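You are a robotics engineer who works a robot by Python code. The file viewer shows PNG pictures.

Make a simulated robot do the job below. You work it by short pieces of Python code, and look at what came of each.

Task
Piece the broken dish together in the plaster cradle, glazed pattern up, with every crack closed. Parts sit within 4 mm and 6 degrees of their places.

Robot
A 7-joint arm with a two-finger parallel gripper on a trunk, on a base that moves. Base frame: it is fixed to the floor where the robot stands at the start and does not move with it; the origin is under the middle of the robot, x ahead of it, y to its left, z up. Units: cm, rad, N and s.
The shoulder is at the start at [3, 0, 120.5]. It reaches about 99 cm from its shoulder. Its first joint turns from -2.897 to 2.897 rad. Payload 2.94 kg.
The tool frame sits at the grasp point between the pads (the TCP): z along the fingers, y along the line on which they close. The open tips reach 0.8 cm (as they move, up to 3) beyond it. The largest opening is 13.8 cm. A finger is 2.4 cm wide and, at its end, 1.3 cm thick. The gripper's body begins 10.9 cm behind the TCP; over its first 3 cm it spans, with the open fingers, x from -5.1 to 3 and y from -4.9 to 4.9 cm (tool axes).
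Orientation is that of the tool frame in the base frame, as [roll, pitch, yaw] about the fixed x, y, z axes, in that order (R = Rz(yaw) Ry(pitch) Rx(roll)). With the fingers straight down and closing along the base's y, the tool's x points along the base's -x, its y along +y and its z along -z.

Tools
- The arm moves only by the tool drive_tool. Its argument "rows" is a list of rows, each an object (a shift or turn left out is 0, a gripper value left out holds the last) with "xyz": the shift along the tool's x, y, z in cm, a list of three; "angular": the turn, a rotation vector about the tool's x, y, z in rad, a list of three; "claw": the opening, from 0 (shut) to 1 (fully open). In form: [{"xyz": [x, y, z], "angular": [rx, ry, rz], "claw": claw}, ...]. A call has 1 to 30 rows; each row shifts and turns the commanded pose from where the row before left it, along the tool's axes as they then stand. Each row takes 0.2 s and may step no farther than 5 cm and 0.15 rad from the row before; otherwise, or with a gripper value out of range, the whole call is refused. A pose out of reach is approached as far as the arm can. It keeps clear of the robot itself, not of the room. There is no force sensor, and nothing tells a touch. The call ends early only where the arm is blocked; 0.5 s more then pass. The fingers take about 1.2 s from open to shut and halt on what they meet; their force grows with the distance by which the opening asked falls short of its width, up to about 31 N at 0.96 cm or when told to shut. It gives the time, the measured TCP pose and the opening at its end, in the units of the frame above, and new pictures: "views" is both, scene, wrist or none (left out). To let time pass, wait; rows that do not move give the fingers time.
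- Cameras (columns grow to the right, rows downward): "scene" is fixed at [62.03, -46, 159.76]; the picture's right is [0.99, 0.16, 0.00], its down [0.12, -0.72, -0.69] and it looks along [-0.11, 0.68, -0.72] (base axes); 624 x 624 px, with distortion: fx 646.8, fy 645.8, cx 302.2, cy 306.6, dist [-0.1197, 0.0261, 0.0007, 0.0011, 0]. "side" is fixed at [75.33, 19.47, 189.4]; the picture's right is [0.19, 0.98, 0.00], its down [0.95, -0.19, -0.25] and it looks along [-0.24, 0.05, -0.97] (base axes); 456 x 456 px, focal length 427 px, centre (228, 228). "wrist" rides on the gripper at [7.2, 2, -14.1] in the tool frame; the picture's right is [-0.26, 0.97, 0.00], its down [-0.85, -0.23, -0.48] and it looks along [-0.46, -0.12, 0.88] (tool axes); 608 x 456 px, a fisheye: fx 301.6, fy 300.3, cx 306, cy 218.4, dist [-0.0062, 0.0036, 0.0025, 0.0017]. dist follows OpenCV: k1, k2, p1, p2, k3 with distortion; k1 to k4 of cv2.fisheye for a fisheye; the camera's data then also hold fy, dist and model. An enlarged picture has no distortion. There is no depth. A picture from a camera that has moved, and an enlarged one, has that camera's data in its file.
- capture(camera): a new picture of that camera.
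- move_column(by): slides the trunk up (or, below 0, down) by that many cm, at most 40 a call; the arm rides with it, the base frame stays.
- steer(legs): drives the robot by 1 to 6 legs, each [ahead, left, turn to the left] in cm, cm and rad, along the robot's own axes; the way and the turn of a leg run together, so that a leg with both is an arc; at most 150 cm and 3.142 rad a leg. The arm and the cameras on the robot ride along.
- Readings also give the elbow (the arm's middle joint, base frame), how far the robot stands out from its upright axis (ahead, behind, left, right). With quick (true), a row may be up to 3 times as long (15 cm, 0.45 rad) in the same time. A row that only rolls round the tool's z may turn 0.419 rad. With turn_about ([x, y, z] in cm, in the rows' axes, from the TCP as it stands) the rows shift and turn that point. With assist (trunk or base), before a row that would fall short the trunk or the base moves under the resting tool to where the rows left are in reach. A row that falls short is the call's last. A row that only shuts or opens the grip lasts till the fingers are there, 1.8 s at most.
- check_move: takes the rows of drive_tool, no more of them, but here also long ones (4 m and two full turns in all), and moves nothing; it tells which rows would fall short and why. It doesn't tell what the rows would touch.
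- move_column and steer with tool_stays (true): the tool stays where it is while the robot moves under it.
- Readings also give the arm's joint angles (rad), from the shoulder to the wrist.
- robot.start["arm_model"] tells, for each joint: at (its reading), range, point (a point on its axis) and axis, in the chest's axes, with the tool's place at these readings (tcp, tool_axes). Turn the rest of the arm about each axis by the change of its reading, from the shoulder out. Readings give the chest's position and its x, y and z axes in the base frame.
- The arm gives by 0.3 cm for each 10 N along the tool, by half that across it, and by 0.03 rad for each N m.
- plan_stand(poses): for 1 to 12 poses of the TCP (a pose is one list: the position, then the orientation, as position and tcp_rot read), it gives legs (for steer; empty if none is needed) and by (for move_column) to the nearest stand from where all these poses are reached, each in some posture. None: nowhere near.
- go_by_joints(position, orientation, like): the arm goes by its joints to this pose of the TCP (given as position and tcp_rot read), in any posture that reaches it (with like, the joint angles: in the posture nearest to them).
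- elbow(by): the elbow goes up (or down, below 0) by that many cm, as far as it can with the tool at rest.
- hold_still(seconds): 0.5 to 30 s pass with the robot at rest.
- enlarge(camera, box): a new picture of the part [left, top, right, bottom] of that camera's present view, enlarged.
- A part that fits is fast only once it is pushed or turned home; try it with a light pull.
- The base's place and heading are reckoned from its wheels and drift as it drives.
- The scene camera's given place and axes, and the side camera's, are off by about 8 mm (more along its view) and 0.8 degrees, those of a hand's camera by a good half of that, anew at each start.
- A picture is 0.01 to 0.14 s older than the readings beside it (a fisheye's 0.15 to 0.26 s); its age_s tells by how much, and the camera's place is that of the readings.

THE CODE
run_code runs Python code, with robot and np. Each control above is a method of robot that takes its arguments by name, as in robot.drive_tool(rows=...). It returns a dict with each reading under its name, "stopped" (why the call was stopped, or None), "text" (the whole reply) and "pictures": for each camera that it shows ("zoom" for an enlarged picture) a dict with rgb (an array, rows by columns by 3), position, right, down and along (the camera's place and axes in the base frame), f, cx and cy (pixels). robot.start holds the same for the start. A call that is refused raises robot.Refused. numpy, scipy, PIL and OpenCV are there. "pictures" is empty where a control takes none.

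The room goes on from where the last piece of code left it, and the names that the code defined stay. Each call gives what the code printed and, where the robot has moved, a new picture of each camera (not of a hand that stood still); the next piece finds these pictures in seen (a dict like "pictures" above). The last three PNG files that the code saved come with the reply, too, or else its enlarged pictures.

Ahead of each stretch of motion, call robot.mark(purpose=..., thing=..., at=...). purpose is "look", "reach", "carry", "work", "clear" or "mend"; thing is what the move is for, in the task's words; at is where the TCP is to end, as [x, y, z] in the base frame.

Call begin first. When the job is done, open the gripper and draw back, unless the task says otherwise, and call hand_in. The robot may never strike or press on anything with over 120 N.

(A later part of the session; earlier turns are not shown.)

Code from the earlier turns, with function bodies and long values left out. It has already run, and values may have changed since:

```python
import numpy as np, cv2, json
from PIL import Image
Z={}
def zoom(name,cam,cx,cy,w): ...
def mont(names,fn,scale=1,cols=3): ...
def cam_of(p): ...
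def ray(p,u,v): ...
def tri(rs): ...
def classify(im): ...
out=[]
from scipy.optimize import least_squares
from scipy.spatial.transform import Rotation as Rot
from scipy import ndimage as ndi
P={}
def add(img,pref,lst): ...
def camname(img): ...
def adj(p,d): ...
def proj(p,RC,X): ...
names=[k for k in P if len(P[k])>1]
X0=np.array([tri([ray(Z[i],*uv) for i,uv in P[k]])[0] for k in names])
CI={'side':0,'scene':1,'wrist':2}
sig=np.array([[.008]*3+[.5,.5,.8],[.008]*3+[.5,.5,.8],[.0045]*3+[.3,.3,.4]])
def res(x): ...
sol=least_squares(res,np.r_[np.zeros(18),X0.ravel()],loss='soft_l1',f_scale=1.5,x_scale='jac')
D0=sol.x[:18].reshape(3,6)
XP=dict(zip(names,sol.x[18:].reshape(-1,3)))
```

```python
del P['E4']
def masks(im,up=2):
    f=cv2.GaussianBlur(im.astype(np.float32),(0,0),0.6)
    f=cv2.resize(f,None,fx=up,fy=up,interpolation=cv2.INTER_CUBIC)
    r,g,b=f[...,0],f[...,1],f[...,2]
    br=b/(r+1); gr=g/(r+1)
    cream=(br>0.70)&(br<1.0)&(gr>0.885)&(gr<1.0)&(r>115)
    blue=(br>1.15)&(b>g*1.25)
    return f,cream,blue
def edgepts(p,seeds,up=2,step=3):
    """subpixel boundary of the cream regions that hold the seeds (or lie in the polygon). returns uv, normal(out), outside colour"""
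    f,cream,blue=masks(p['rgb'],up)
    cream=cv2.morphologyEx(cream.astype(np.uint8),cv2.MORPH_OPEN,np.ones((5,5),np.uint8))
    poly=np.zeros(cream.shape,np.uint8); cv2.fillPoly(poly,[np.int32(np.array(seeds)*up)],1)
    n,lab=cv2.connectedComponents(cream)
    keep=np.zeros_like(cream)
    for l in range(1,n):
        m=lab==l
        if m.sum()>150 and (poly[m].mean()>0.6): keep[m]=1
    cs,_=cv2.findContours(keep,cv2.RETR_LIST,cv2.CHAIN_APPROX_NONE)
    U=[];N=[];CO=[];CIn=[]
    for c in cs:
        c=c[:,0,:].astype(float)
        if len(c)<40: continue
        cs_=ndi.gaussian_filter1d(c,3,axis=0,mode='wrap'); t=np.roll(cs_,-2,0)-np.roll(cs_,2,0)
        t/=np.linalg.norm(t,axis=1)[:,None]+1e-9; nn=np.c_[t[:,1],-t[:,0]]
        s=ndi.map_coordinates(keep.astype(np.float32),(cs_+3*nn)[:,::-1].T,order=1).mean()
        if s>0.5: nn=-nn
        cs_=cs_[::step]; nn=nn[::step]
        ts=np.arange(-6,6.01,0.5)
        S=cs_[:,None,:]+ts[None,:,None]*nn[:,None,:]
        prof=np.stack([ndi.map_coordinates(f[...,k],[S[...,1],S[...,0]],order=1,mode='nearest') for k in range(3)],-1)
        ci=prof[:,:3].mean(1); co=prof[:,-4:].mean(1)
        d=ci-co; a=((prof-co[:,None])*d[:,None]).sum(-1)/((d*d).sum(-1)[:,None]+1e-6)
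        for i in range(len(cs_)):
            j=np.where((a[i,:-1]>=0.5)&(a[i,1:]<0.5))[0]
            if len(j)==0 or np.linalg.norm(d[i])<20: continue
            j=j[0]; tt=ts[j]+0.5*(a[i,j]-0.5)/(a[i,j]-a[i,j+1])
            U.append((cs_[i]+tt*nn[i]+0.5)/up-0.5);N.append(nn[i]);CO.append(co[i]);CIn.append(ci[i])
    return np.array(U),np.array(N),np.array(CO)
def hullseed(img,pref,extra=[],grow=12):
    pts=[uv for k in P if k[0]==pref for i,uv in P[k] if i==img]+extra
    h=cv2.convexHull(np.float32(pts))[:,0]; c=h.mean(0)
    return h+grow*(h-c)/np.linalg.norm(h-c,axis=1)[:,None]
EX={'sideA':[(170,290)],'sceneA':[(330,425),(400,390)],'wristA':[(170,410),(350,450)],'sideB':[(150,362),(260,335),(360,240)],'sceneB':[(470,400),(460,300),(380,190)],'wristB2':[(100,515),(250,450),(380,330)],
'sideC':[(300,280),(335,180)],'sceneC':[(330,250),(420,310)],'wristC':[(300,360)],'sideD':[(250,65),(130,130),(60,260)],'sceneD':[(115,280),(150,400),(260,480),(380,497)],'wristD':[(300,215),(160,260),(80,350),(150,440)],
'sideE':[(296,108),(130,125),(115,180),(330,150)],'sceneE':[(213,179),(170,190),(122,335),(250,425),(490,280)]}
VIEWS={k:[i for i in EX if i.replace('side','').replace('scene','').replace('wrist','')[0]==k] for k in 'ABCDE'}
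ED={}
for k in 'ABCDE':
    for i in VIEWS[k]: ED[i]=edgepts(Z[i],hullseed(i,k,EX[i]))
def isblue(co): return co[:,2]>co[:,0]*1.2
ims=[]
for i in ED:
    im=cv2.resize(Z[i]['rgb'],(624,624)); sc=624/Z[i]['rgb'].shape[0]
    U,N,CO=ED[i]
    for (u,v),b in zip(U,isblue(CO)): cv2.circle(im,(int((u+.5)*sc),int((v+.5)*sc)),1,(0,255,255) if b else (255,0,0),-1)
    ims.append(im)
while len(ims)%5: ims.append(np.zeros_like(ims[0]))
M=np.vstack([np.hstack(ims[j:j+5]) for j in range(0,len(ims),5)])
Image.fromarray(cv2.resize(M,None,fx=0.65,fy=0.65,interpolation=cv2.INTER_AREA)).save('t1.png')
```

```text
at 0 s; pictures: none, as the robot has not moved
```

View /workdir/runs/start0/t1.png

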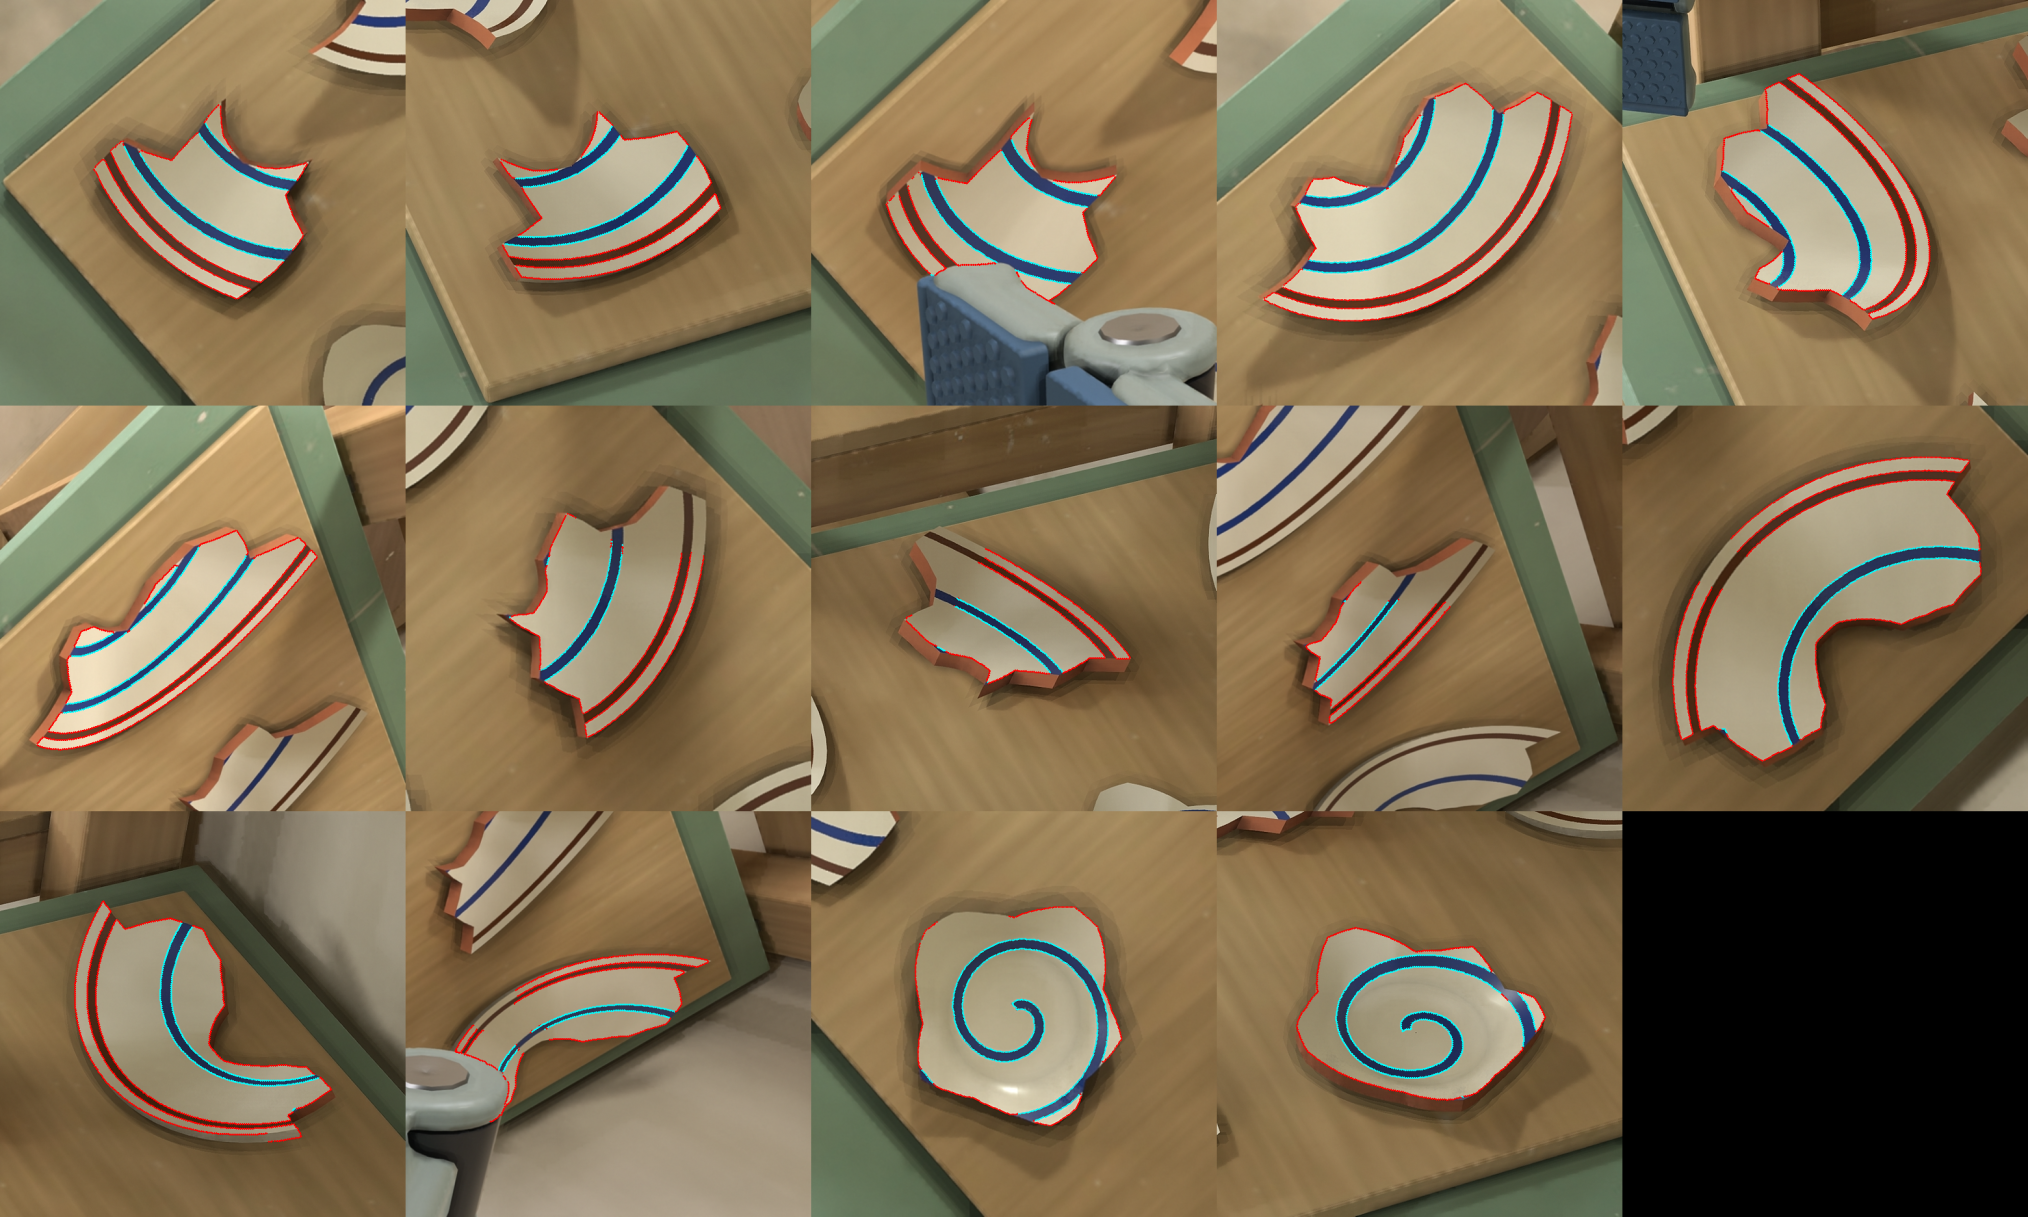

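```python
def masks(im,up=2):
    f=cv2.GaussianBlur(im.astype(np.float32),(0,0),0.6)
    f=cv2.resize(f,None,fx=up,fy=up,interpolation=cv2.INTER_CUBIC)
    r,g,b=f[...,0],f[...,1],f[...,2]
    br=b/(r+1); gr=g/(r+1)
    cream=(br>0.655)&(br<1.0)&(gr>0.865)&(gr<0.995)&(r>108)
    blue=(br>1.15)&(b>g*1.25)
    return f,cream,blue
for k in 'ABCDE':
    for i in VIEWS[k]: ED[i]=edgepts(Z[i],hullseed(i,k,EX[i]),step=5)
def drop(i,fn):
    U,N,CO=ED[i]; m=~fn(U[:,0],U[:,1]); ED[i]=(U[m],N[m],CO[m])
drop('wristA',lambda u,v:(v>385)&(u<365)); drop('wristD',lambda u,v:(v>345)&(u<175))
# profile: g=[r0, slope, curv, R, rb, wb, a, b, w]
def hfun(r,g):
    w=0.25; x=w*np.logaddexp(0,(r-g[0])/w); dx=1/(1+np.exp(-np.clip((r-g[0])/w,-50,50)))
    return g[1]*x+g[2]*x*x,(g[1]+2*g[2]*x)*dx
def rays(p,RC,U):
    R,C=RC; d=np.c_[(U[:,0]-p['cx'])/p['f'],(U[:,1]-p['cy'])/p.get('fy',p['f']),np.ones(len(U))]@R
    return C,d/np.linalg.norm(d,axis=1)[:,None]
def hit(C,d,T,g,X0):
    Rd,t=T; c=Rd.T@(C-t); e=d@Rd; x0=Rd.T@(X0-t)
    s=(x0-c)@e.T
    for _ in range(8):
        x=c+s[:,None]*e; r=np.hypot(x[:,0],x[:,1])+1e-9; h,dh=hfun(r,g)
        F=x[:,2]-h; dF=e[:,2]-dh*(x[:,0]*e[:,0]+x[:,1]*e[:,1])/r
        dF=np.minimum(dF,-0.15); s=s-np.clip(F/dF,-3,3)
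    return c+s[:,None]*e
def Tof(v): return Rot.from_rotvec(v[:3]).as_matrix(),np.array(v[3:6])
def spi(x,g):
    r=np.hypot(x[:,0],x[:,1]); th=np.arctan2(x[:,1],x[:,0])
    e=r-(g[6]-g[7]*th/(2*np.pi)); return (e+g[7]/2)%g[7]-g[7]/2
CEN={k:np.mean([XP[n] for n in XP if n[0]==k and n!='E4'],0) for k in 'ABCDE'}
# first: ring shards, from corners + rim corners
g0=np.array([2.5,0.6,0,9.0,8.4,0.35,0,2.3,0.4])
RIM={'A':('A1','A9'),'B':('B1','B10'),'C':('C1','C10'),'D':('D1','D13')}
PO={}
def RCof(i,D): return adj(Z[i],D[CI[camname(i)]])
for k in 'ABCD':
    a,b=XP[RIM[k][0]],XP[RIM[k][1]]; tg=(b-a); tg[2]=0; tg/=np.linalg.norm(tg)
    i='side'+k; U=ED[i][0]; C,d=rays(Z[i],RCof(i,D0),U); W=C+d*((85-C[2])/d[:,2])[:,None]
    o=np.array([tg[1],-tg[0],0]); 
    inner={'A':'A5','B':'B5','C':'C6','D':'D6'}[k]
    if (XP[inner]-(a+b)/2)@o>0: o=-o
    rimmid=(a+b)/2+o*((W-(a+b)/2)@o).max(); rimmid[2]=84.5
    al=np.arctan(0.6); zax=np.cos(al)*np.array([0,0,1])+np.sin(al)*o; xax=np.cos(al)*o-np.sin(al)*np.array([0,0,1])
    Rd=np.c_[xax,np.cross(zax,xax),zax]; t=rimmid-Rd@np.array([9,0,hfun(9.,g0)[0]])
    PO[k]=np.r_[Rot.from_matrix(Rd).as_rotvec(),t]
    pts=np.array([XP[n] for n in XP if n[0]==k]); x=(pts-t)@Rd
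    print(k,np.c_[np.hypot(x[:,0],x[:,1]),np.degrees(np.arctan2(x[:,1],x[:,0])),x[:,2]-hfun(np.hypot(x[:,0],x[:,1]),g0)[0]].T)
# plot unwrapped
def plot_pts(sets,fn,S=40,W=22):
    im=np.full((S*W,S*W,3),255,np.uint8)
    for r in range(1,11): cv2.circle(im,(S*W//2,S*W//2),r*S,(225,225,225),1)
    for x,col in sets:
        for q in x: cv2.circle(im,(int(S*W/2+q[0]*S),int(S*W/2-q[1]*S)),1,col,-1)
    if fn: Image.fromarray(im).save(fn)
    return im
cols=[(255,0,0),(0,150,0),(0,0,255),(200,0,200),(0,0,0)]
ims=[plot_pts([(hit(*rays(Z[i],RCof(i,D0),ED[i][0]),Tof(PO[k]),g0,CEN[k]),cols[j]) for j,i in enumerate(VIEWS[k])],None)[:,380:] for k in 'ABCD']
Image.fromarray(np.hstack(ims)).save('t2.png')
```

```text
A [[  9.001   7.597   6.078   3.452   3.981   3.343   4.675   6.423   9.22 ]
 [-29.879 -34.996 -21.025 -42.92    5.016  51.907  37.838  48.183  29.101]
 [  0.126   0.143   0.108  -0.038  -0.015  -0.402  -0.326  -0.569  -0.424]]
B [[  9.603   6.425   5.122   3.606   3.725   3.883   5.505   6.71    8.377   9.756]
 [-64.146 -52.568 -67.34  -65.176  -4.702  70.553  76.663  62.052  68.696  62.354]
 [ -0.255  -0.186  -0.426  -0.378  -0.141  -0.886  -0.804  -0.675  -0.927  -0.912]]
C [[  9.449   7.915   6.579   4.941   3.707   3.11    3.784   5.084   8.082   9.452]
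 [-42.505 -37.948 -48.16  -37.587 -50.769   9.33   48.149  34.452  48.656  42.487]
 [ -0.342  -0.286  -0.34   -0.27   -0.332  -0.29   -0.217  -0.106  -0.316  -0.351]]
D [[  9.825   8.349   7.326   6.012   4.374   3.055   3.453   4.089   7.221   8.295   9.793]
 [-67.991 -64.074 -77.381 -84.093 -78.665 -47.691  58.93   74.393  80.897  65.372  68.459]
 [ -0.62   -0.548  -0.856  -0.823  -0.671  -0.37   -0.43   -0.643  -0.74   -0.603  -0.457]]
at 0 s; pictures: t2.png
```

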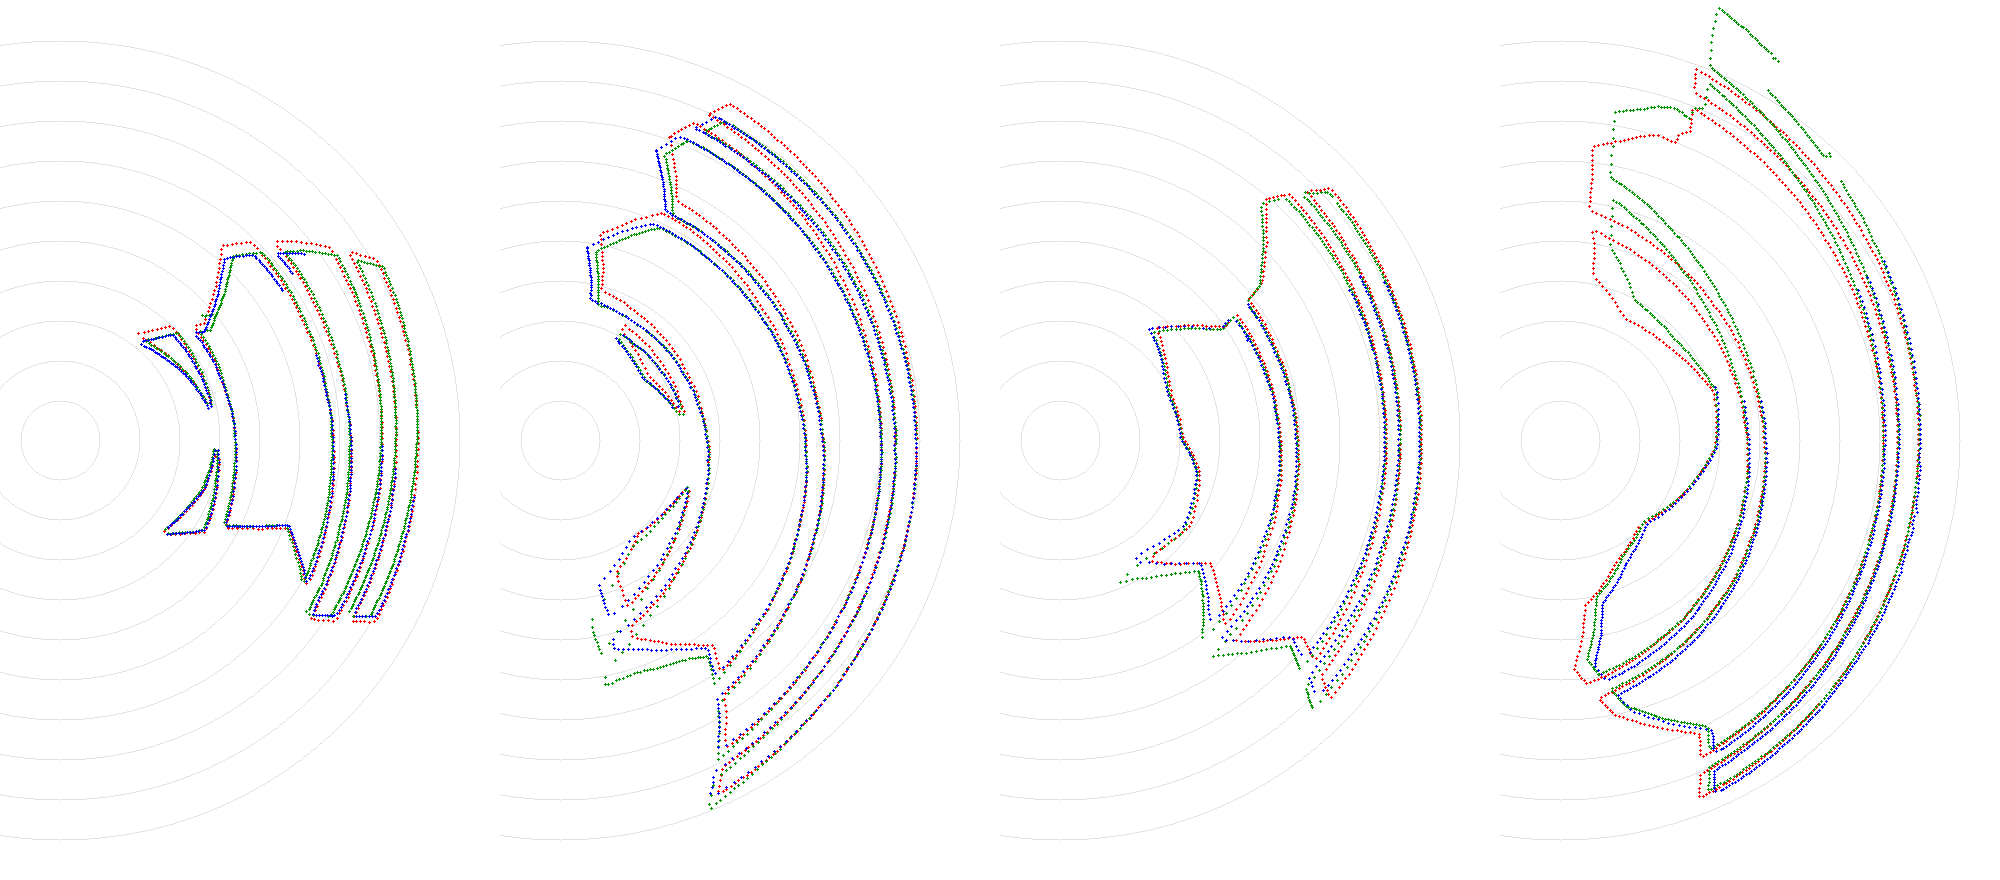

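```python
def label(i,k,po,g,D,rmin):
    U,N,CO=ED[i]; RC=RCof(i,D); T=Tof(po)
    x=hit(*rays(Z[i],RC,U),T,g,CEN[k]); x2=hit(*rays(Z[i],RC,U+N),T,g,CEN[k])
    r=np.hypot(x[:,0],x[:,1]); r2=np.hypot(x2[:,0],x2[:,1])
    # tangent direction in dish coords
    x3=hit(*rays(Z[i],RC,U+np.c_[-N[:,1],N[:,0]]),T,g,CEN[k]); tg=(x3-x)[:,:2]; tg/=np.linalg.norm(tg,axis=1)[:,None]
    circ=np.abs((tg*x[:,:2]).sum(1)/r)<0.3
    out=r2>r; bl=isblue(CO); br=(CO[:,1]<0.72*CO[:,0])&(CO[:,0]<115)
    L=np.zeros(len(U),int)
    L[bl&out]=1; L[bl&~out]=2
    if k!='E':
        m=~bl&circ&(r>rmin)
        L[m&out&br]=3; L[m&~out]=4; L[m&out&~br]=5
    else: L[r<1.0]=0
    wt=1/np.maximum(np.abs(r2-r),0.02)
    return L,wt
def resid_shard(k,po,g,D,LB,phase=0,useblue=True):
    rr=[]; T=Tof(po)
    for i in VIEWS[k]:
        L,wt=LB[i]; m=L>0; U=ED[i][0][m]; L=L[m]
        x=hit(*rays(Z[i],RCof(i,D),U),T,g,CEN[k]); r=np.hypot(x[:,0],x[:,1]); e=spi(x,g)
        e=np.select([L==1,L==2,L==3,L==4,L==5],[(e+g[8]/2)*useblue,(e-g[8]/2)*useblue,r-g[4]+g[5]/2,r-g[4]-g[5]/2,r-g[3]])
        rr.append(e*wt[m])
    return np.concatenate(rr)
def corner_res(k,po,g):
    T=Tof(po); pts=np.array([XP[n] for n in XP if n[0]==k and n!='E4']); x=(pts-T[1])@T[0]
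    return (x[:,2]-hfun(np.hypot(x[:,0],x[:,1]),g)[0])/0.02
LB={i:label(i,k,PO[k],g0,D0,7.6) for k in 'ABCD' for i in VIEWS[k]}
def r1(v):
    g=g0.copy(); g[1:6]=v[:5]; out=[]
    for j,k in enumerate('ABCD'):
        po=v[5+6*j:11+6*j]; out+= [resid_shard(k,po,g,D0,LB,useblue=False),corner_res(k,po,g),(po[:3]-PO[k][:3])*1.0]
    return np.concatenate(out)
s1=least_squares(r1,np.r_[g0[1:6],np.concatenate([PO[k] for k in 'ABCD'])],loss='cauchy',f_scale=3,x_scale='jac',max_nfev=60)
g1=g0.copy(); g1[1:6]=s1.x[:5]; print(g1,np.median(np.abs(s1.fun[s1.fun!=0])))
PO1={k:s1.x[5+6*j:11+6*j] for j,k in enumerate('ABCD')}
for k in 'ABCD':
    T=Tof(PO1[k]); pts=np.array([XP[n] for n in XP if n[0]==k]); x=(pts-T[1])@T[0]
    print(k,np.degrees(np.arccos(T[0][2,2])),'\n',np.c_[np.hypot(x[:,0],x[:,1]),np.degrees(np.arctan2(x[:,1],x[:,0])),x[:,2]-hfun(np.hypot(x[:,0],x[:,1]),g1)[0]].T)
ims=[plot_pts([(hit(*rays(Z[i],RCof(i,D0),ED[i][0]),Tof(PO1[k]),g1,CEN[k]),cols[j]) for j,i in enumerate(VIEWS[k])],None)[:,380:] for k in 'ABCD']
Image.fromarray(np.hstack(ims)).save('t3.png')
```

```text
[ 2.5    0.636 -0.003 10.522  9.818  0.362  0.     2.3    0.4  ] 0.14771863237990648
A 30.94868845141037 
 [[ 10.521   9.045   7.624   4.759   5.554   4.472   5.962   7.487  10.538]
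 [-26.82  -30.349 -17.887 -30.397   2.736  35.409  27.735  38.331  23.669]
 [ -0.135  -0.077  -0.044  -0.005  -0.007   0.038  -0.006  -0.021  -0.043]]
B 30.761630919791806 
 [[ 10.446   7.486   5.871   4.439   5.291   4.719   6.107   7.59    9.057  10.543]
 [-56.431 -42.882 -52.82  -45.973  -2.585  52.64   62.221  51.496  59.272  54.549]
 [ -0.1    -0.034  -0.049   0.039  -0.075  -0.202   0.062   0.025  -0.031  -0.039]]
C 30.927129912917703 
 [[ 10.512   9.059   7.574   6.117   4.717   4.552   4.91    6.365   9.16   10.62 ]
 [-36.765 -31.849 -39.532 -28.704 -36.44    7.228  36.043  27.642  42.215  37.581]
 [ -0.015  -0.031   0.004  -0.035   0.03   -0.193   0.037   0.03   -0.083  -0.158]]
D 30.734772977638986 
 [[ 10.513   9.138   7.819   6.368   4.92    4.242   4.427   4.722   7.601   9.031  10.443]
 [-60.303 -55.503 -66.46  -70.365 -61.073 -32.492  41.592  56.134  69.314  56.358  60.463]
 [ -0.046  -0.048  -0.174  -0.044   0.017  -0.04    0.015   0.      0.02   -0.064   0.148]]
at 0 s; pictures: t3.png
```

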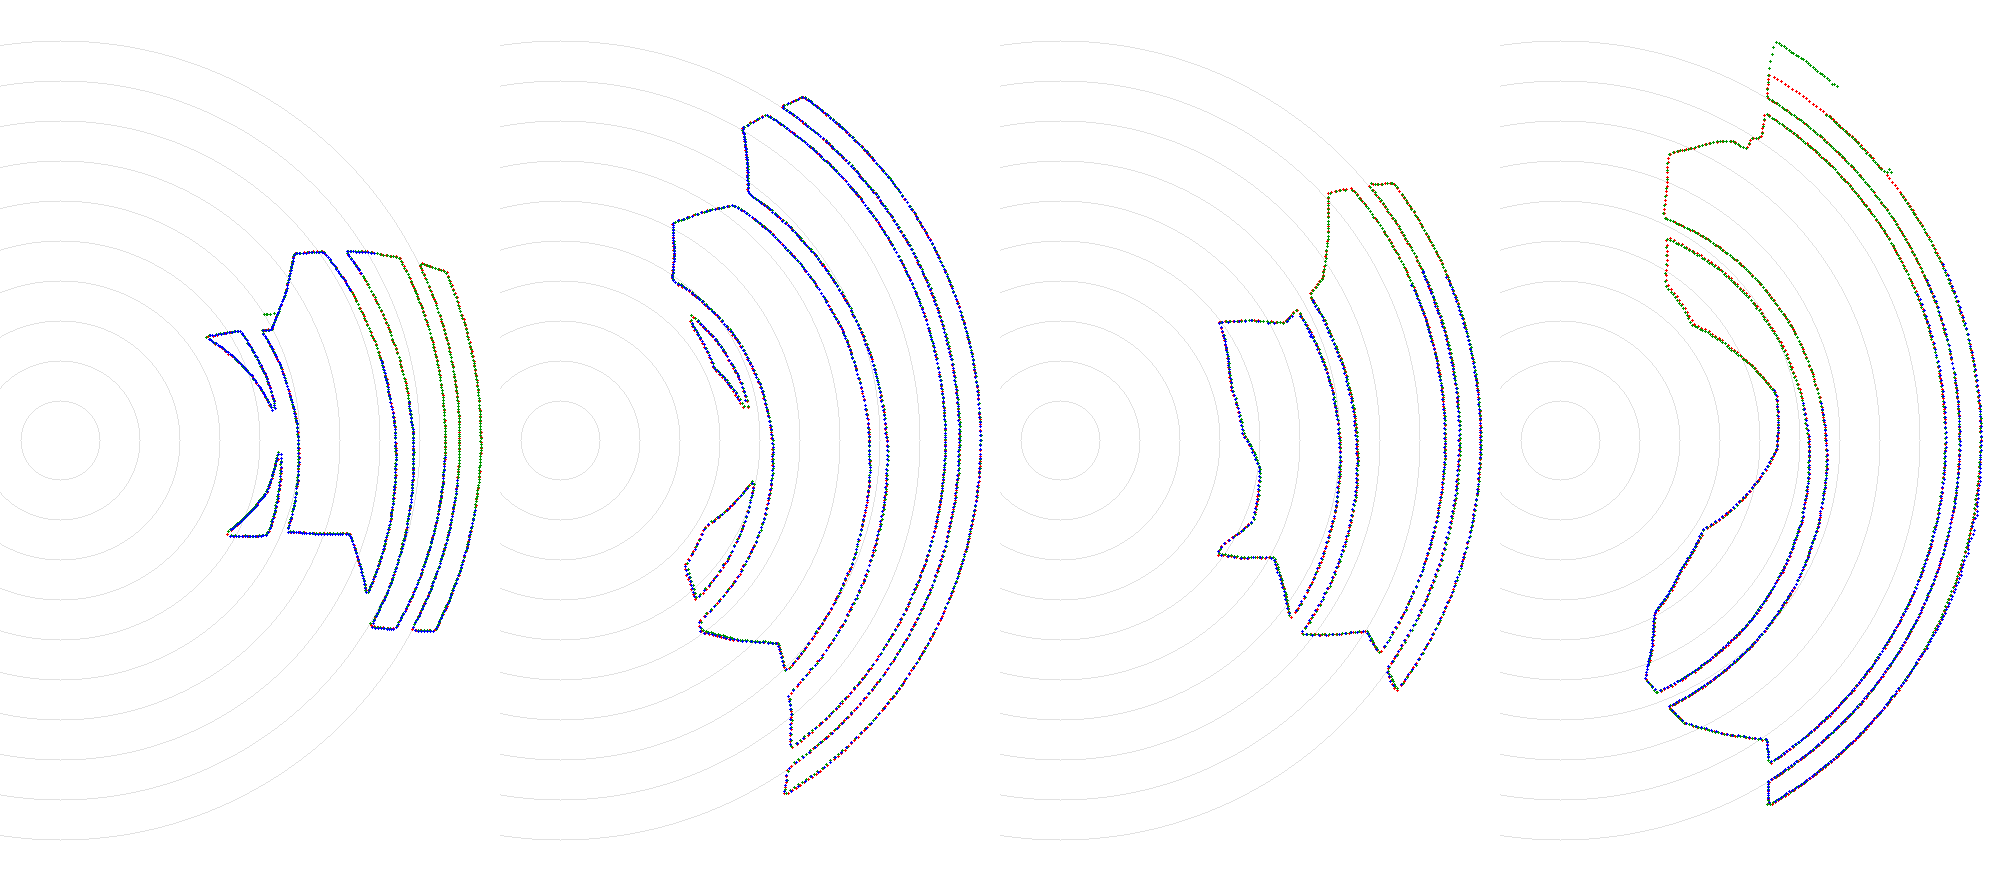

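```python
g2=g1.copy(); g2[7]=2.85; g2[8]=0.45; g2[6]=0
PO1['E']=np.r_[0,0,0,XP['E6'][0]+0.1,XP['E6'][1]+0.1,XP['E6'][2]]
def spin(po,a):
    T=Tof(po); return np.r_[Rot.from_matrix(T[0]@Rot.from_rotvec([0,0,a]).as_matrix()).as_rotvec(),T[1]]
PO2={}
for k in 'ABCDE':
    for i in VIEWS[k]: LB[i]=label(i,k,PO1[k],g2,D0,9.3)
    aa=np.radians(np.arange(0,360,3)); c=[np.minimum(np.abs(resid_shard(k,spin(PO1[k],a),g2,D0,LB)),10).mean() for a in aa]
    PO2[k]=spin(PO1[k],aa[np.argmin(c)]); print(k,np.degrees(aa[np.argmin(c)]),min(c))
# joint fit with cameras and corner points
names=[k for k in P if len(P[k])>1]
def rj(v):
    g=v[:9].copy(); g[6]=0; D=v[9:27].reshape(3,6); X=v[57:].reshape(-1,3); out=[[v[6]]]
    for j,k in enumerate('ABCDE'):
        po=v[27+6*j:33+6*j]; out+=[resid_shard(k,po,g,D,LB)/0.5]
        T=Tof(po); x=(X[[n[0]==k for n in names]]-T[1])@T[0]
        out.append((x[:,2]-hfun(np.hypot(x[:,0],x[:,1]),g)[0])/0.05)
    RCs={i:RCof(i,D) for i in Z}
    for j,k in enumerate(names):
        for i,uv in P[k]: out.append((proj(Z[i],RCs[i],X[j])-uv)/1.0)
    out.append((D/sig).ravel())
    return np.concatenate(out)
v=np.r_[g2,D0.ravel(),np.concatenate([PO2[k] for k in 'ABCDE']),np.concatenate([XP[n] for n in names])]
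import time; t0=time.time()
s2=least_squares(rj,v,loss='cauchy',f_scale=2,x_scale='jac',max_nfev=12); print(time.time()-t0)
v=s2.x; g3=v[:9].copy(); g3[6]=0; D3=v[9:27].reshape(3,6); PO3={k:v[27+6*j:33+6*j] for j,k in enumerate('ABCDE')}
print(g3,np.median(np.abs(s2.fun)));print(D3)
for k in 'ABCDE': print(k,PO3[k],np.degrees(np.arccos(Tof(PO3[k])[0][2,2])))
plot_pts([(hit(*rays(Z[i],RCof(i,D3),ED[i][0]),Tof(PO3[k]),g3,CEN[k]),cols[j]) for j,k in enumerate('ABCDE') for i in VIEWS[k]],'t4.png',S=55)
None
```

```text
A 6.000000000000001 0.3075254152247021
B 285.0 0.2601847352793196
C 192.00000000000003 0.23003475020028039
D 93.0 0.3240370980390083
E 177.0 6.593801808157175
35.3595986366272
[ 2.516  0.637 -0.003 10.525  9.821  0.361  0.     2.853  0.439] 0.27151571937477126
[[ 0.005 -0.002 -0.004 -0.051 -0.04   0.472]
 [ 0.009  0.005  0.002  0.117  0.124 -0.375]
 [-0.001 -0.001 -0.001  0.075 -0.015 -0.092]]
A [ 0.228  0.51  -0.78  49.232 27.054 85.737] 31.175068508367822
B [-0.443  0.339 -0.911 38.958 32.106 85.638] 30.828272523742697
C [-0.612 -0.206 -1.999 52.107 37.995 85.65 ] 30.95430017454949
D [ 0.479 -0.29  -0.953 77.82  51.653 85.644] 30.848542249485618
E [ 0.042  0.037  3.726 66.649 28.198 84.358] 1.642743465038579
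at 0 s; pictures: t4.png
```

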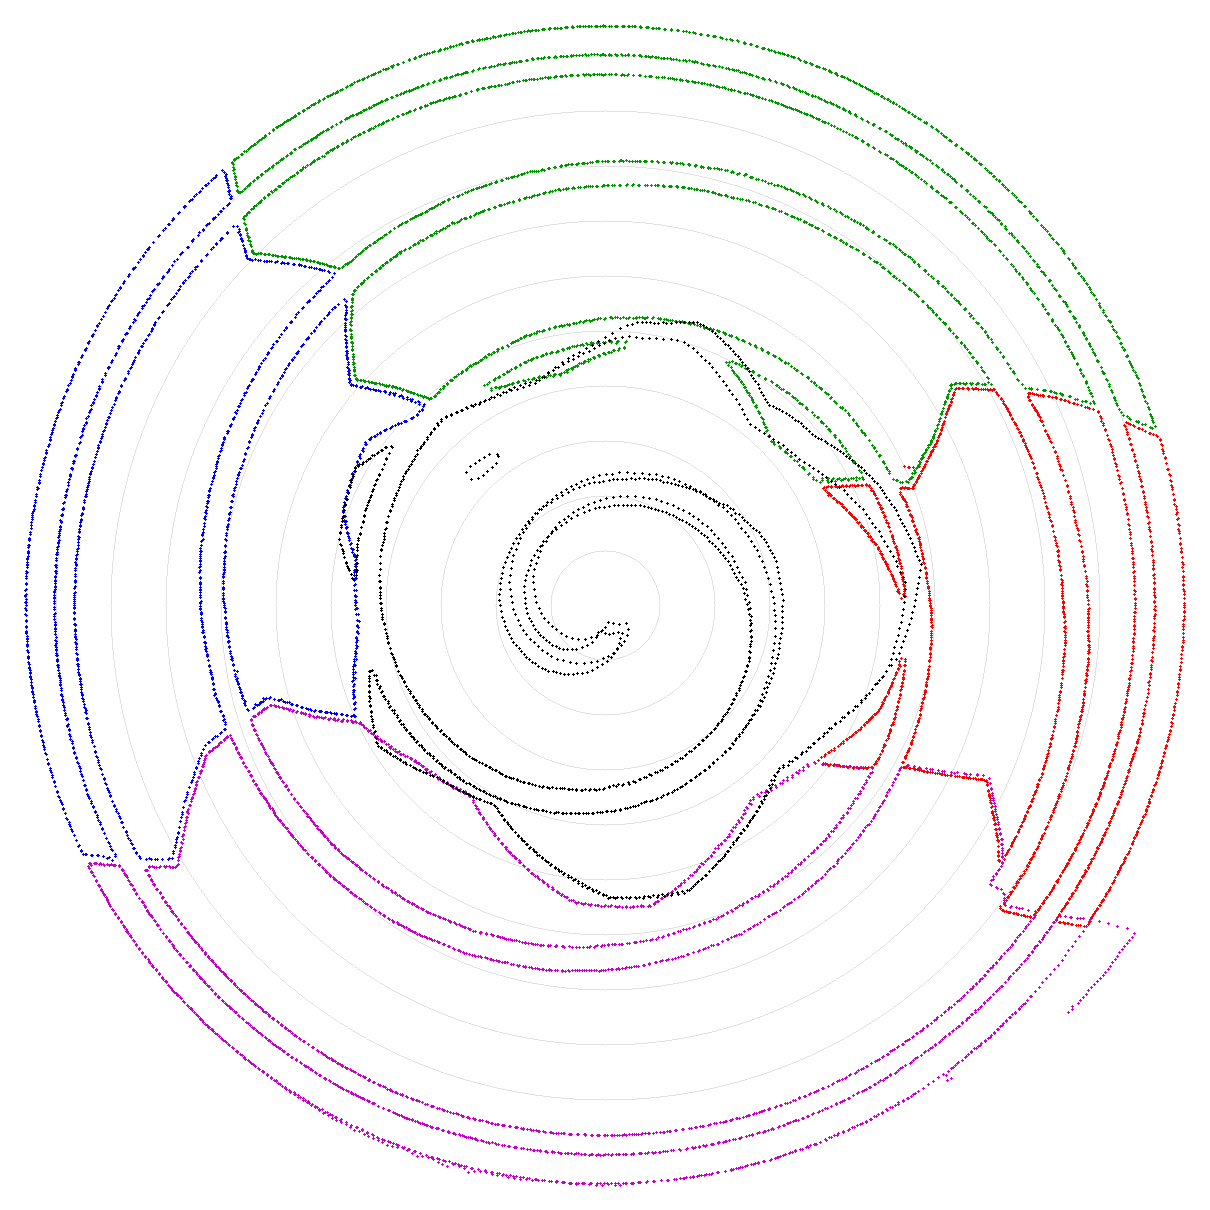

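```python
def hfun(r,g):
    w=g[9] if len(g)>9 else 0.25; x=w*np.logaddexp(0,(r-g[0])/w); dx=1/(1+np.exp(-np.clip((r-g[0])/w,-50,50)))
    return g[1]*x+g[2]*x*x,(g[1]+2*g[2]*x)*dx
rg=np.linspace(0,14,281)
def arc(r,g):
    dh=hfun(rg,g)[1]; ds=np.sqrt(1+dh**2); S=np.r_[0,np.cumsum((ds[1:]+ds[:-1])/2*np.diff(rg))]
    return np.interp(r,rg,S)
def spi(x,g):
    r=np.hypot(x[:,0],x[:,1]); th=np.arctan2(x[:,1],x[:,0])
    e=arc(r,g)-(g[6]-g[7]*th/(2*np.pi)); return (e+g[7]/2)%g[7]-g[7]/2
g4=np.r_[g3,0.25]; g4[7]=2.853*1.17; g4[8]=0.439*1.17
g4[6]=(arc(2*2.853,g4))-2*g4[7]; print(g4)
PO4=dict(PO3)
for i in VIEWS['E']: LB[i]=label(i,'E',PO1['E'],g4,D3,9.3)
def fitE(po):
    def f(v):
        g=g4.copy(); g[0]=v[6]; g[9]=v[7]
        g[6]=(arc(2*2.853,g))-2*g[7]
        return np.r_[resid_shard('E',v[:6],g,D3,LB),corner_res('E',v[:6],g)/2]
    return least_squares(f,np.r_[po,2.5,0.25],loss='cauchy',f_scale=3,x_scale='jac')
best=min([fitE(spin(PO1['E'],a)) for a in np.radians([190,205,220])],key=lambda s:s.cost)
print(best.x,np.median(np.abs(best.fun)))
PO4['E']=best.x[:6]; gE=g4.copy(); gE[0]=best.x[6]; gE[9]=best.x[7]; gE[6]=(arc(2*2.853,gE))-2*gE[7]
plot_pts([(hit(*rays(Z[i],RCof(i,D3),ED[i][0]),Tof(PO4[k]),gE if k=='E' else g4,CEN[k]),cols[j]) for j,k in enumerate('ABCDE') for i in VIEWS[k]],'t5.png',S=55)
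None
```

```text
[ 2.516  0.637 -0.003 10.525  9.821  0.361 -0.438  3.338  0.514  0.25 ]
[-0.009  0.    -2.512 66.698 28.186 84.566  3.     0.   ] 0.5076194595877617
at 0 s; pictures: t5.png
```

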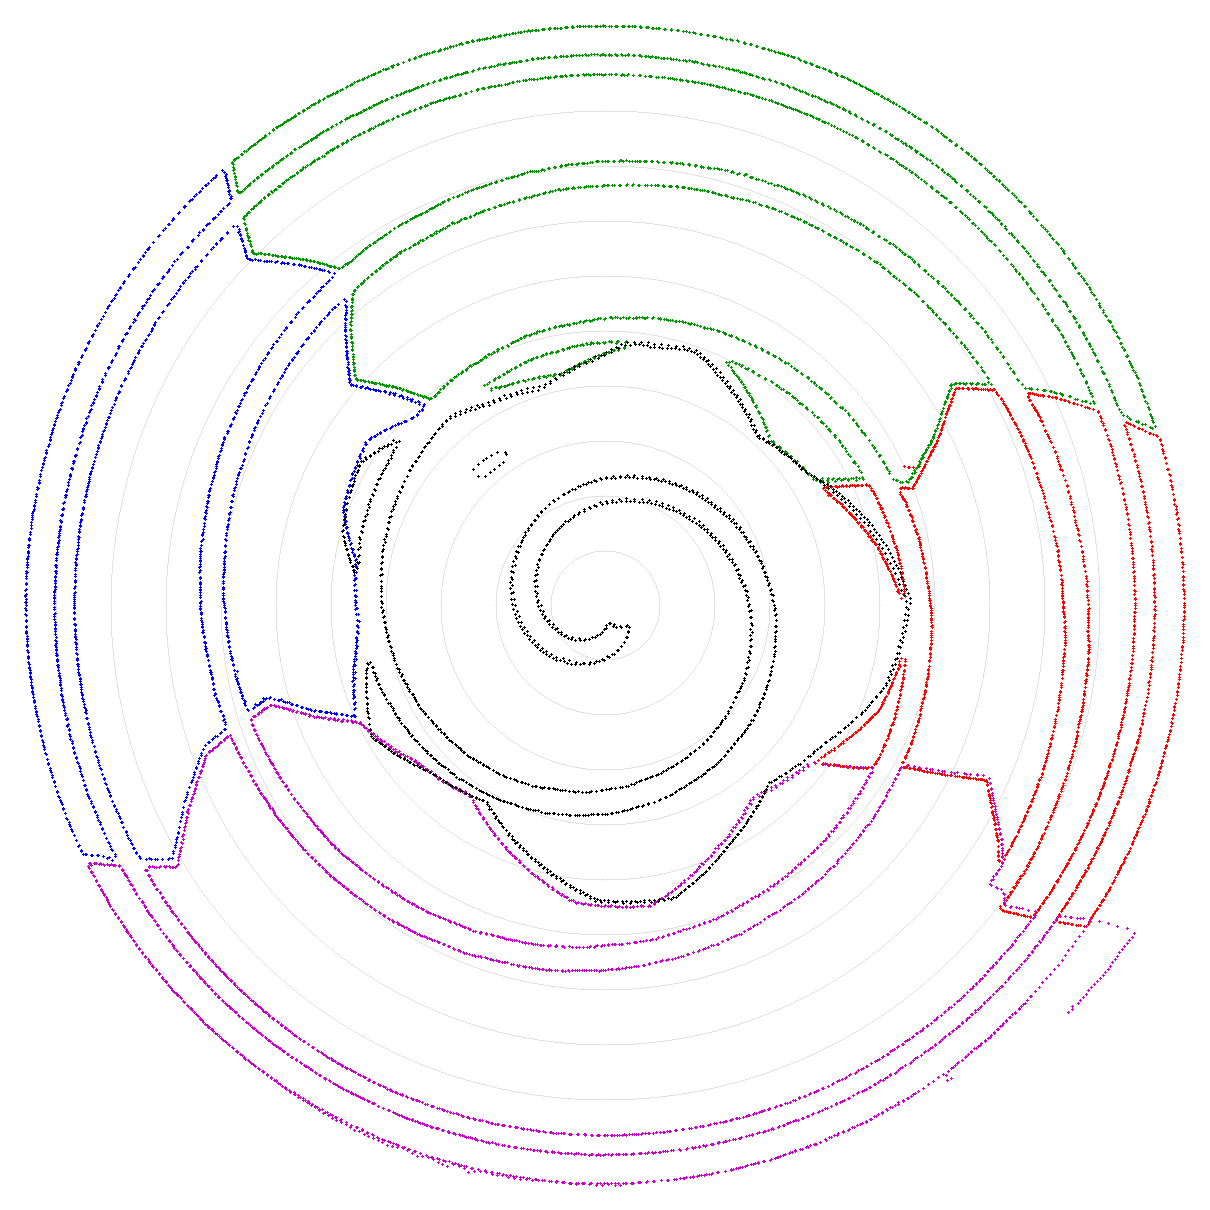

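```python
def hfun(r,g):
    x=np.maximum(r-g[0],0); return g[1]*x+g[2]*x*x,(g[1]+2*g[2]*x)*(r>g[0])
def spi(x,g):
    r=np.hypot(x[:,0],x[:,1]); th=np.arctan2(x[:,1],x[:,0])
    e=r+g[9]*np.minimum(r-g[0],0)-(g[6]-g[7]*th/(2*np.pi)); return (e+g[7]/2)%g[7]-g[7]/2
g5=np.r_[g3,0.0]; g5[0]=3.0; g5[2]=0; g5[1]=0.6
PO5={k:PO4[k].copy() for k in PO4}
for k in 'ABCD':
    T=Tof(PO5[k]); PO5[k][3:]+=T[0][:,2]*0.42
for k in 'ABCDE':
    for i in VIEWS[k]: LB[i]=label(i,k,PO5[k],g5,D3,9.3)
XP.update(dict(zip(names,s2.x[57:].reshape(-1,3))))
def rj2(v):
    g=v[:10].copy(); g[6]=0; out=[[v[6]]]
    for j,k in enumerate('ABCDE'):
        po=v[10+6*j:16+6*j]; out+=[resid_shard(k,po,g,D3,LB)/0.5, corner_res(k,po,g)/2.5]
    return np.concatenate(out)
s3=least_squares(rj2,np.r_[g5,np.concatenate([PO5[k] for k in 'ABCDE'])],loss='cauchy',f_scale=2,x_scale='jac',max_nfev=30)
v=s3.x; g6=v[:10].copy(); g6[6]=0; PO6={k:v[10+6*j:16+6*j] for j,k in enumerate('ABCDE')}
print(g6,np.median(np.abs(s3.fun)))
for k in 'ABCDE': print(k,PO6[k],np.degrees(np.arccos(Tof(PO6[k])[0][2,2])),np.median(np.abs(resid_shard(k,PO6[k],g6,D3,LB))))
plot_pts([(hit(*rays(Z[i],RCof(i,D3),ED[i][0]),Tof(PO6[k]),g6,CEN[k]),cols[j]) for j,k in enumerate('ABCDE') for i in VIEWS[k]],'t6.png',S=55)
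None
```

```text
[ 3.044  0.616 -0.002 10.517  9.815  0.36   0.     2.869  0.44   0.001] 0.2312818533748306
A [ 0.202  0.525 -0.888 49.377 26.906 86.063] 31.156567759279877 0.13395998297061013
B [-0.467  0.317 -1.022 39.145 32.198 85.973] 30.898838462993094 0.11663831104114716
C [-0.612 -0.242 -2.099 52.237 38.153 85.967] 30.89828572826692 0.10340230162596535
D [ 0.497 -0.269 -1.046 77.644 51.546 85.973] 30.858531724131637 0.096291724938129
E [-0.001  0.001 -2.575 66.667 28.199 84.617] 0.06720295098121187 0.1697284835956136
at 0 s; pictures: t6.png
```

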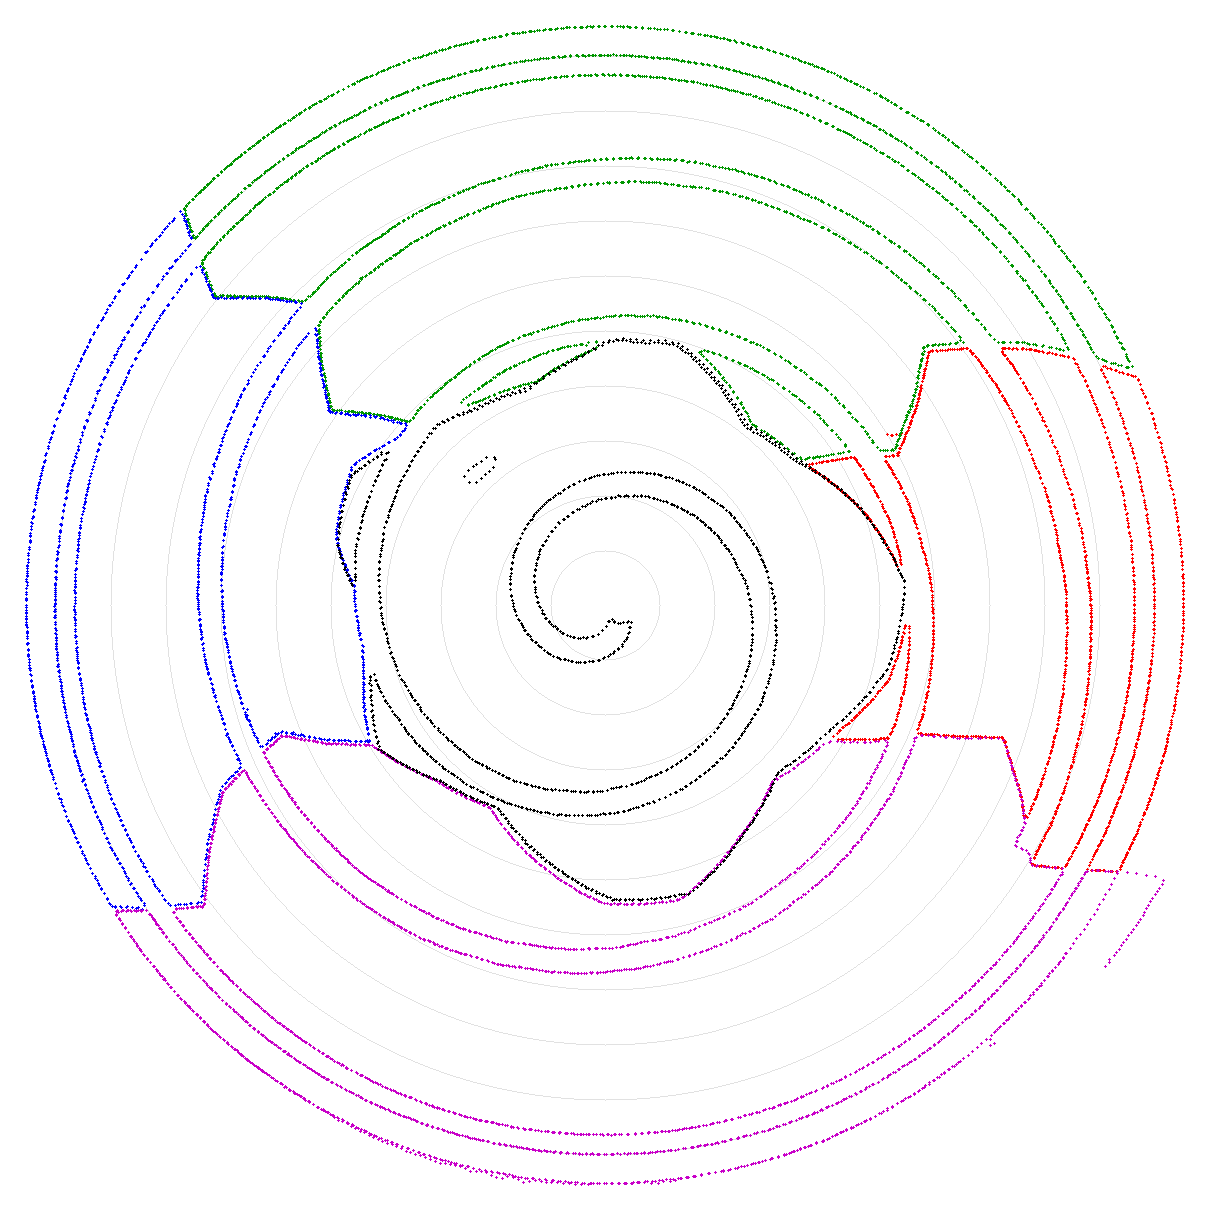

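```python
def tri2(obs,D=D3):
    rs=[]
    for i,uv in obs:
        C,d=rays(Z[i],RCof(i,D),np.array([uv],float)); rs.append((C,d[0]))
    return tri(rs)
def todish(k,X,PO=PO6): T=Tof(PO[k]); return (np.asarray(X)-T[1])@T[0]
for k,top,obs in [('B','B1',[('sceneB',(373,508)),('sideB',(50,334)),('wristB2',(45,500))]),('B','B3',[('sceneB',(231,464)),('wristB2',(89,375))]),('C','C1',[('sceneC',(485,409)),('wristC',(152,473))]),('C','C3',[('sceneC',(372,435)),('sideC',(141,304)),('wristC',(128,418))]),('C','C7',[('sceneC',(133,349)),('wristC',(226,233))]),('C','C5',[('sceneC',(257,450)),('wristC',(116,353)),('sideC',(102,235))])]:
    X,e=tri2(obs); print(top,X,np.round(e,2),todish(k,X)-todish(k,XP[top]))
print('board corner',tri2([('sideA',(6,203)),('sceneA',(128,590))]))
print('board corner far',tri2([('sceneD',(283,124)),('wristD',(488,250))]),tri2([('sceneD',(283,124)),('wristC',(544,515))]))
print('table corner',tri2([('sceneD',(304,84)),('wristD',(546,237))]))
# cradle circles by edge search
def edge_along(p,uv,n,half=6,sign=0,blur=0.8):
    f=cv2.GaussianBlur(p['rgb'].astype(np.float32),(0,0),blur); ts=np.arange(-half,half+.01,0.25)
    S=uv[:,None]+ts[None,:,None]*n[:,None]
    pr=np.stack([ndi.map_coordinates(f[...,k],[S[...,1],S[...,0]],order=1,mode='nearest') for k in range(3)],-1)
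    gr=np.linalg.norm(pr[:,4:]-pr[:,:-4],axis=-1); j=gr.argmax(1)
    return uv+ts[j+2][:,None]*n,gr.max(1)
def circ(c,r,a): return np.c_[c[0]+r*np.cos(a),c[1]+r*np.sin(a),np.full(len(a),c[2])]
def fitcircle(c,r,views,D,half=(14,6,3),thr=4):
    a=np.radians(np.arange(0,360,3)); v=np.r_[c,r]
    for h in half:
        obs=[]
        for i in views:
            RC=RCof(i,D); uv=proj(Z[i],RC,circ(v,v[3],a)); t=proj(Z[i],RC,circ(v,v[3],a+.01))-uv; t/=np.linalg.norm(t,axis=1)[:,None]; n=np.c_[t[:,1],-t[:,0]]
            q,s=edge_along(Z[i],uv,n,h); m=s>thr; obs.append((i,RC,a[m],q[m],n[m]))
        f=lambda v:np.concatenate([((proj(Z[i],RC,circ(v,v[3],aa))-q)*n).sum(1) for i,RC,aa,q,n in obs])
        so=least_squares(f,v,loss='cauchy',f_scale=0.7); v=so.x
    return v,np.median(np.abs(so.fun))
CV=['sideCr','sceneCr','wristCr']
for z in (87,88,88.5,89): print(z,[ (lambda C,d:C+d*((z-C[2])/d[:,2])[:,None])(*rays(Z[i],RCof(i,D3),np.array(u,float))).round(2).tolist() for i,u in [('sideCr',[(42,245),(398,215)]),('wristCr',[(68,335),(540,318),(304,140),(304,522)])]])
```

```text
B1 [48.805 26.736 86.545] [0.02 0.01 0.01] [ 0.019 -0.016 -0.662]
B3 [44.335 29.158 85.198] [0.02 0.02] [ 0.078  0.06  -0.631]
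C1 [63.081 41.251 84.81 ] [0.02 0.02] [-0.194  0.036 -0.671]
C3 [59.854 39.711 84.705] [0.04 0.04 0.01] [-0.024  0.009 -0.706]
C7 [52.35  42.894 84.298] [0.02 0.02] [-0.058 -0.051 -0.7  ]
C5 [56.59  38.901 84.355] [0.03 0.05 0.02] [ 0.099  0.05  -0.669]
board corner (array([51.439, 11.565, 83.863]), [np.float64(0.0064185426807719355), np.float64(0.006418542680763175)])
board corner far (array([71.515, 62.402, 83.636]), [np.float64(0.032320939391241324), np.float64(0.032320939391222256)]) (array([71.505, 62.291, 83.707]), [np.float64(0.026366811942078558), np.float64(0.02636681194205924)])
table corner (array([72.32 , 66.49 , 82.517]), [np.float64(0.04269923660310808), np.float64(0.0426992366031275)])
87 [[[68.84, -9.37, 87.0], [70.95, 8.62, 87.0]], [[67.35, -8.96, 87.0], [71.4, 8.78, 87.0], [61.41, 1.72, 87.0], [79.28, -2.27, 87.0]]]
88 [[[68.91, -9.08, 88.0], [70.99, 8.73, 88.0]], [[66.66, -8.67, 88.0], [70.61, 8.64, 88.0], [60.86, 1.75, 88.0], [78.31, -2.15, 88.0]]]
88.5 [[[68.94, -8.94, 88.5], [71.01, 8.78, 88.5]], [[66.32, -8.52, 88.5], [70.22, 8.57, 88.5], [60.59, 1.77, 88.5], [77.82, -2.08, 88.5]]]
89 [[[68.97, -8.8, 89.0], [71.03, 8.84, 89.0]], [[65.97, -8.38, 89.0], [69.82, 8.5, 89.0], [60.31, 1.78, 89.0], [77.33, -2.02, 89.0]]]
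at 0 s; pictures: none, as the robot has not moved
```

```python
def circ_from_px(i,pts,z):
    C,d=rays(Z[i],RCof(i,D3),np.array(pts,float)); W=C+d*((z-C[2])/d[:,2])[:,None]
    A=np.c_[2*W[:,:2],np.ones(len(W))]; s=np.linalg.lstsq(A,(W[:,:2]**2).sum(1),rcond=None)[0]; return s[0],s[1],np.sqrt(s[2]+s[0]**2+s[1]**2)
for z in (86,87,87.5,88): print(z,np.round(circ_from_px('sideCr',[(42,245),(398,215),(230,49),(212,415)],z),2),np.round(circ_from_px('wristCr',[(68,335),(540,318),(304,140),(304,522)],z),2),np.round(circ_from_px('sceneCr',[(42,245),(578,310),(285,48),(335,510)],z),2))
outer=fitcircle([69.9,-0.2,87.4],9.1,CV,D3,half=(8,4,3)); print('outer',outer)
inner=fitcircle(outer[0][:3],outer[0][3]-0.6,CV,D3,half=(6,4,3),thr=2); print('inner',inner)
bot=fitcircle([outer[0][0],outer[0][1],84.3],3.0,CV,D3,half=(8,4,3),thr=2); print('bot',bot)
ims=[]
for i in CV:
    im=Z[i]['rgb'].copy()
    for v,_ in(outer,inner,bot,(np.r_[outer[0][:2],82.7,outer[0][3]],0)):
        for q in proj(Z[i],RCof(i,D3),circ(v,v[3],np.radians(np.arange(0,360,6)))): cv2.circle(im,tuple(np.int32(np.round(q))),1,(255,0,0),-1)
    ims.append(cv2.resize(im,(624,624)))
Image.fromarray(np.hstack(ims)).save('t7.png')
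```

```text
86 [69.75 -0.55  9.15] [71.1  -0.39  9.38] [69.99  0.76  9.2 ]
87 [69.8  -0.36  9.07] [70.34 -0.31  9.15] [69.89  0.13  9.08]
87.5 [69.82 -0.26  9.02] [69.96 -0.27  9.04] [69.83 -0.19  9.02]
88 [69.85 -0.16  8.98] [69.58 -0.23  8.93] [69.78 -0.51  8.96]
outer (array([69.806, -0.256, 87.654,  9.007]), np.float64(0.25083634397435606))
inner (array([69.808, -0.256, 87.653,  8.406]), np.float64(0.25237213545421744))
bot (array([69.809, -0.279, 84.403,  2.997]), np.float64(0.48679962642446123))
at 0 s; pictures: t7.png
```

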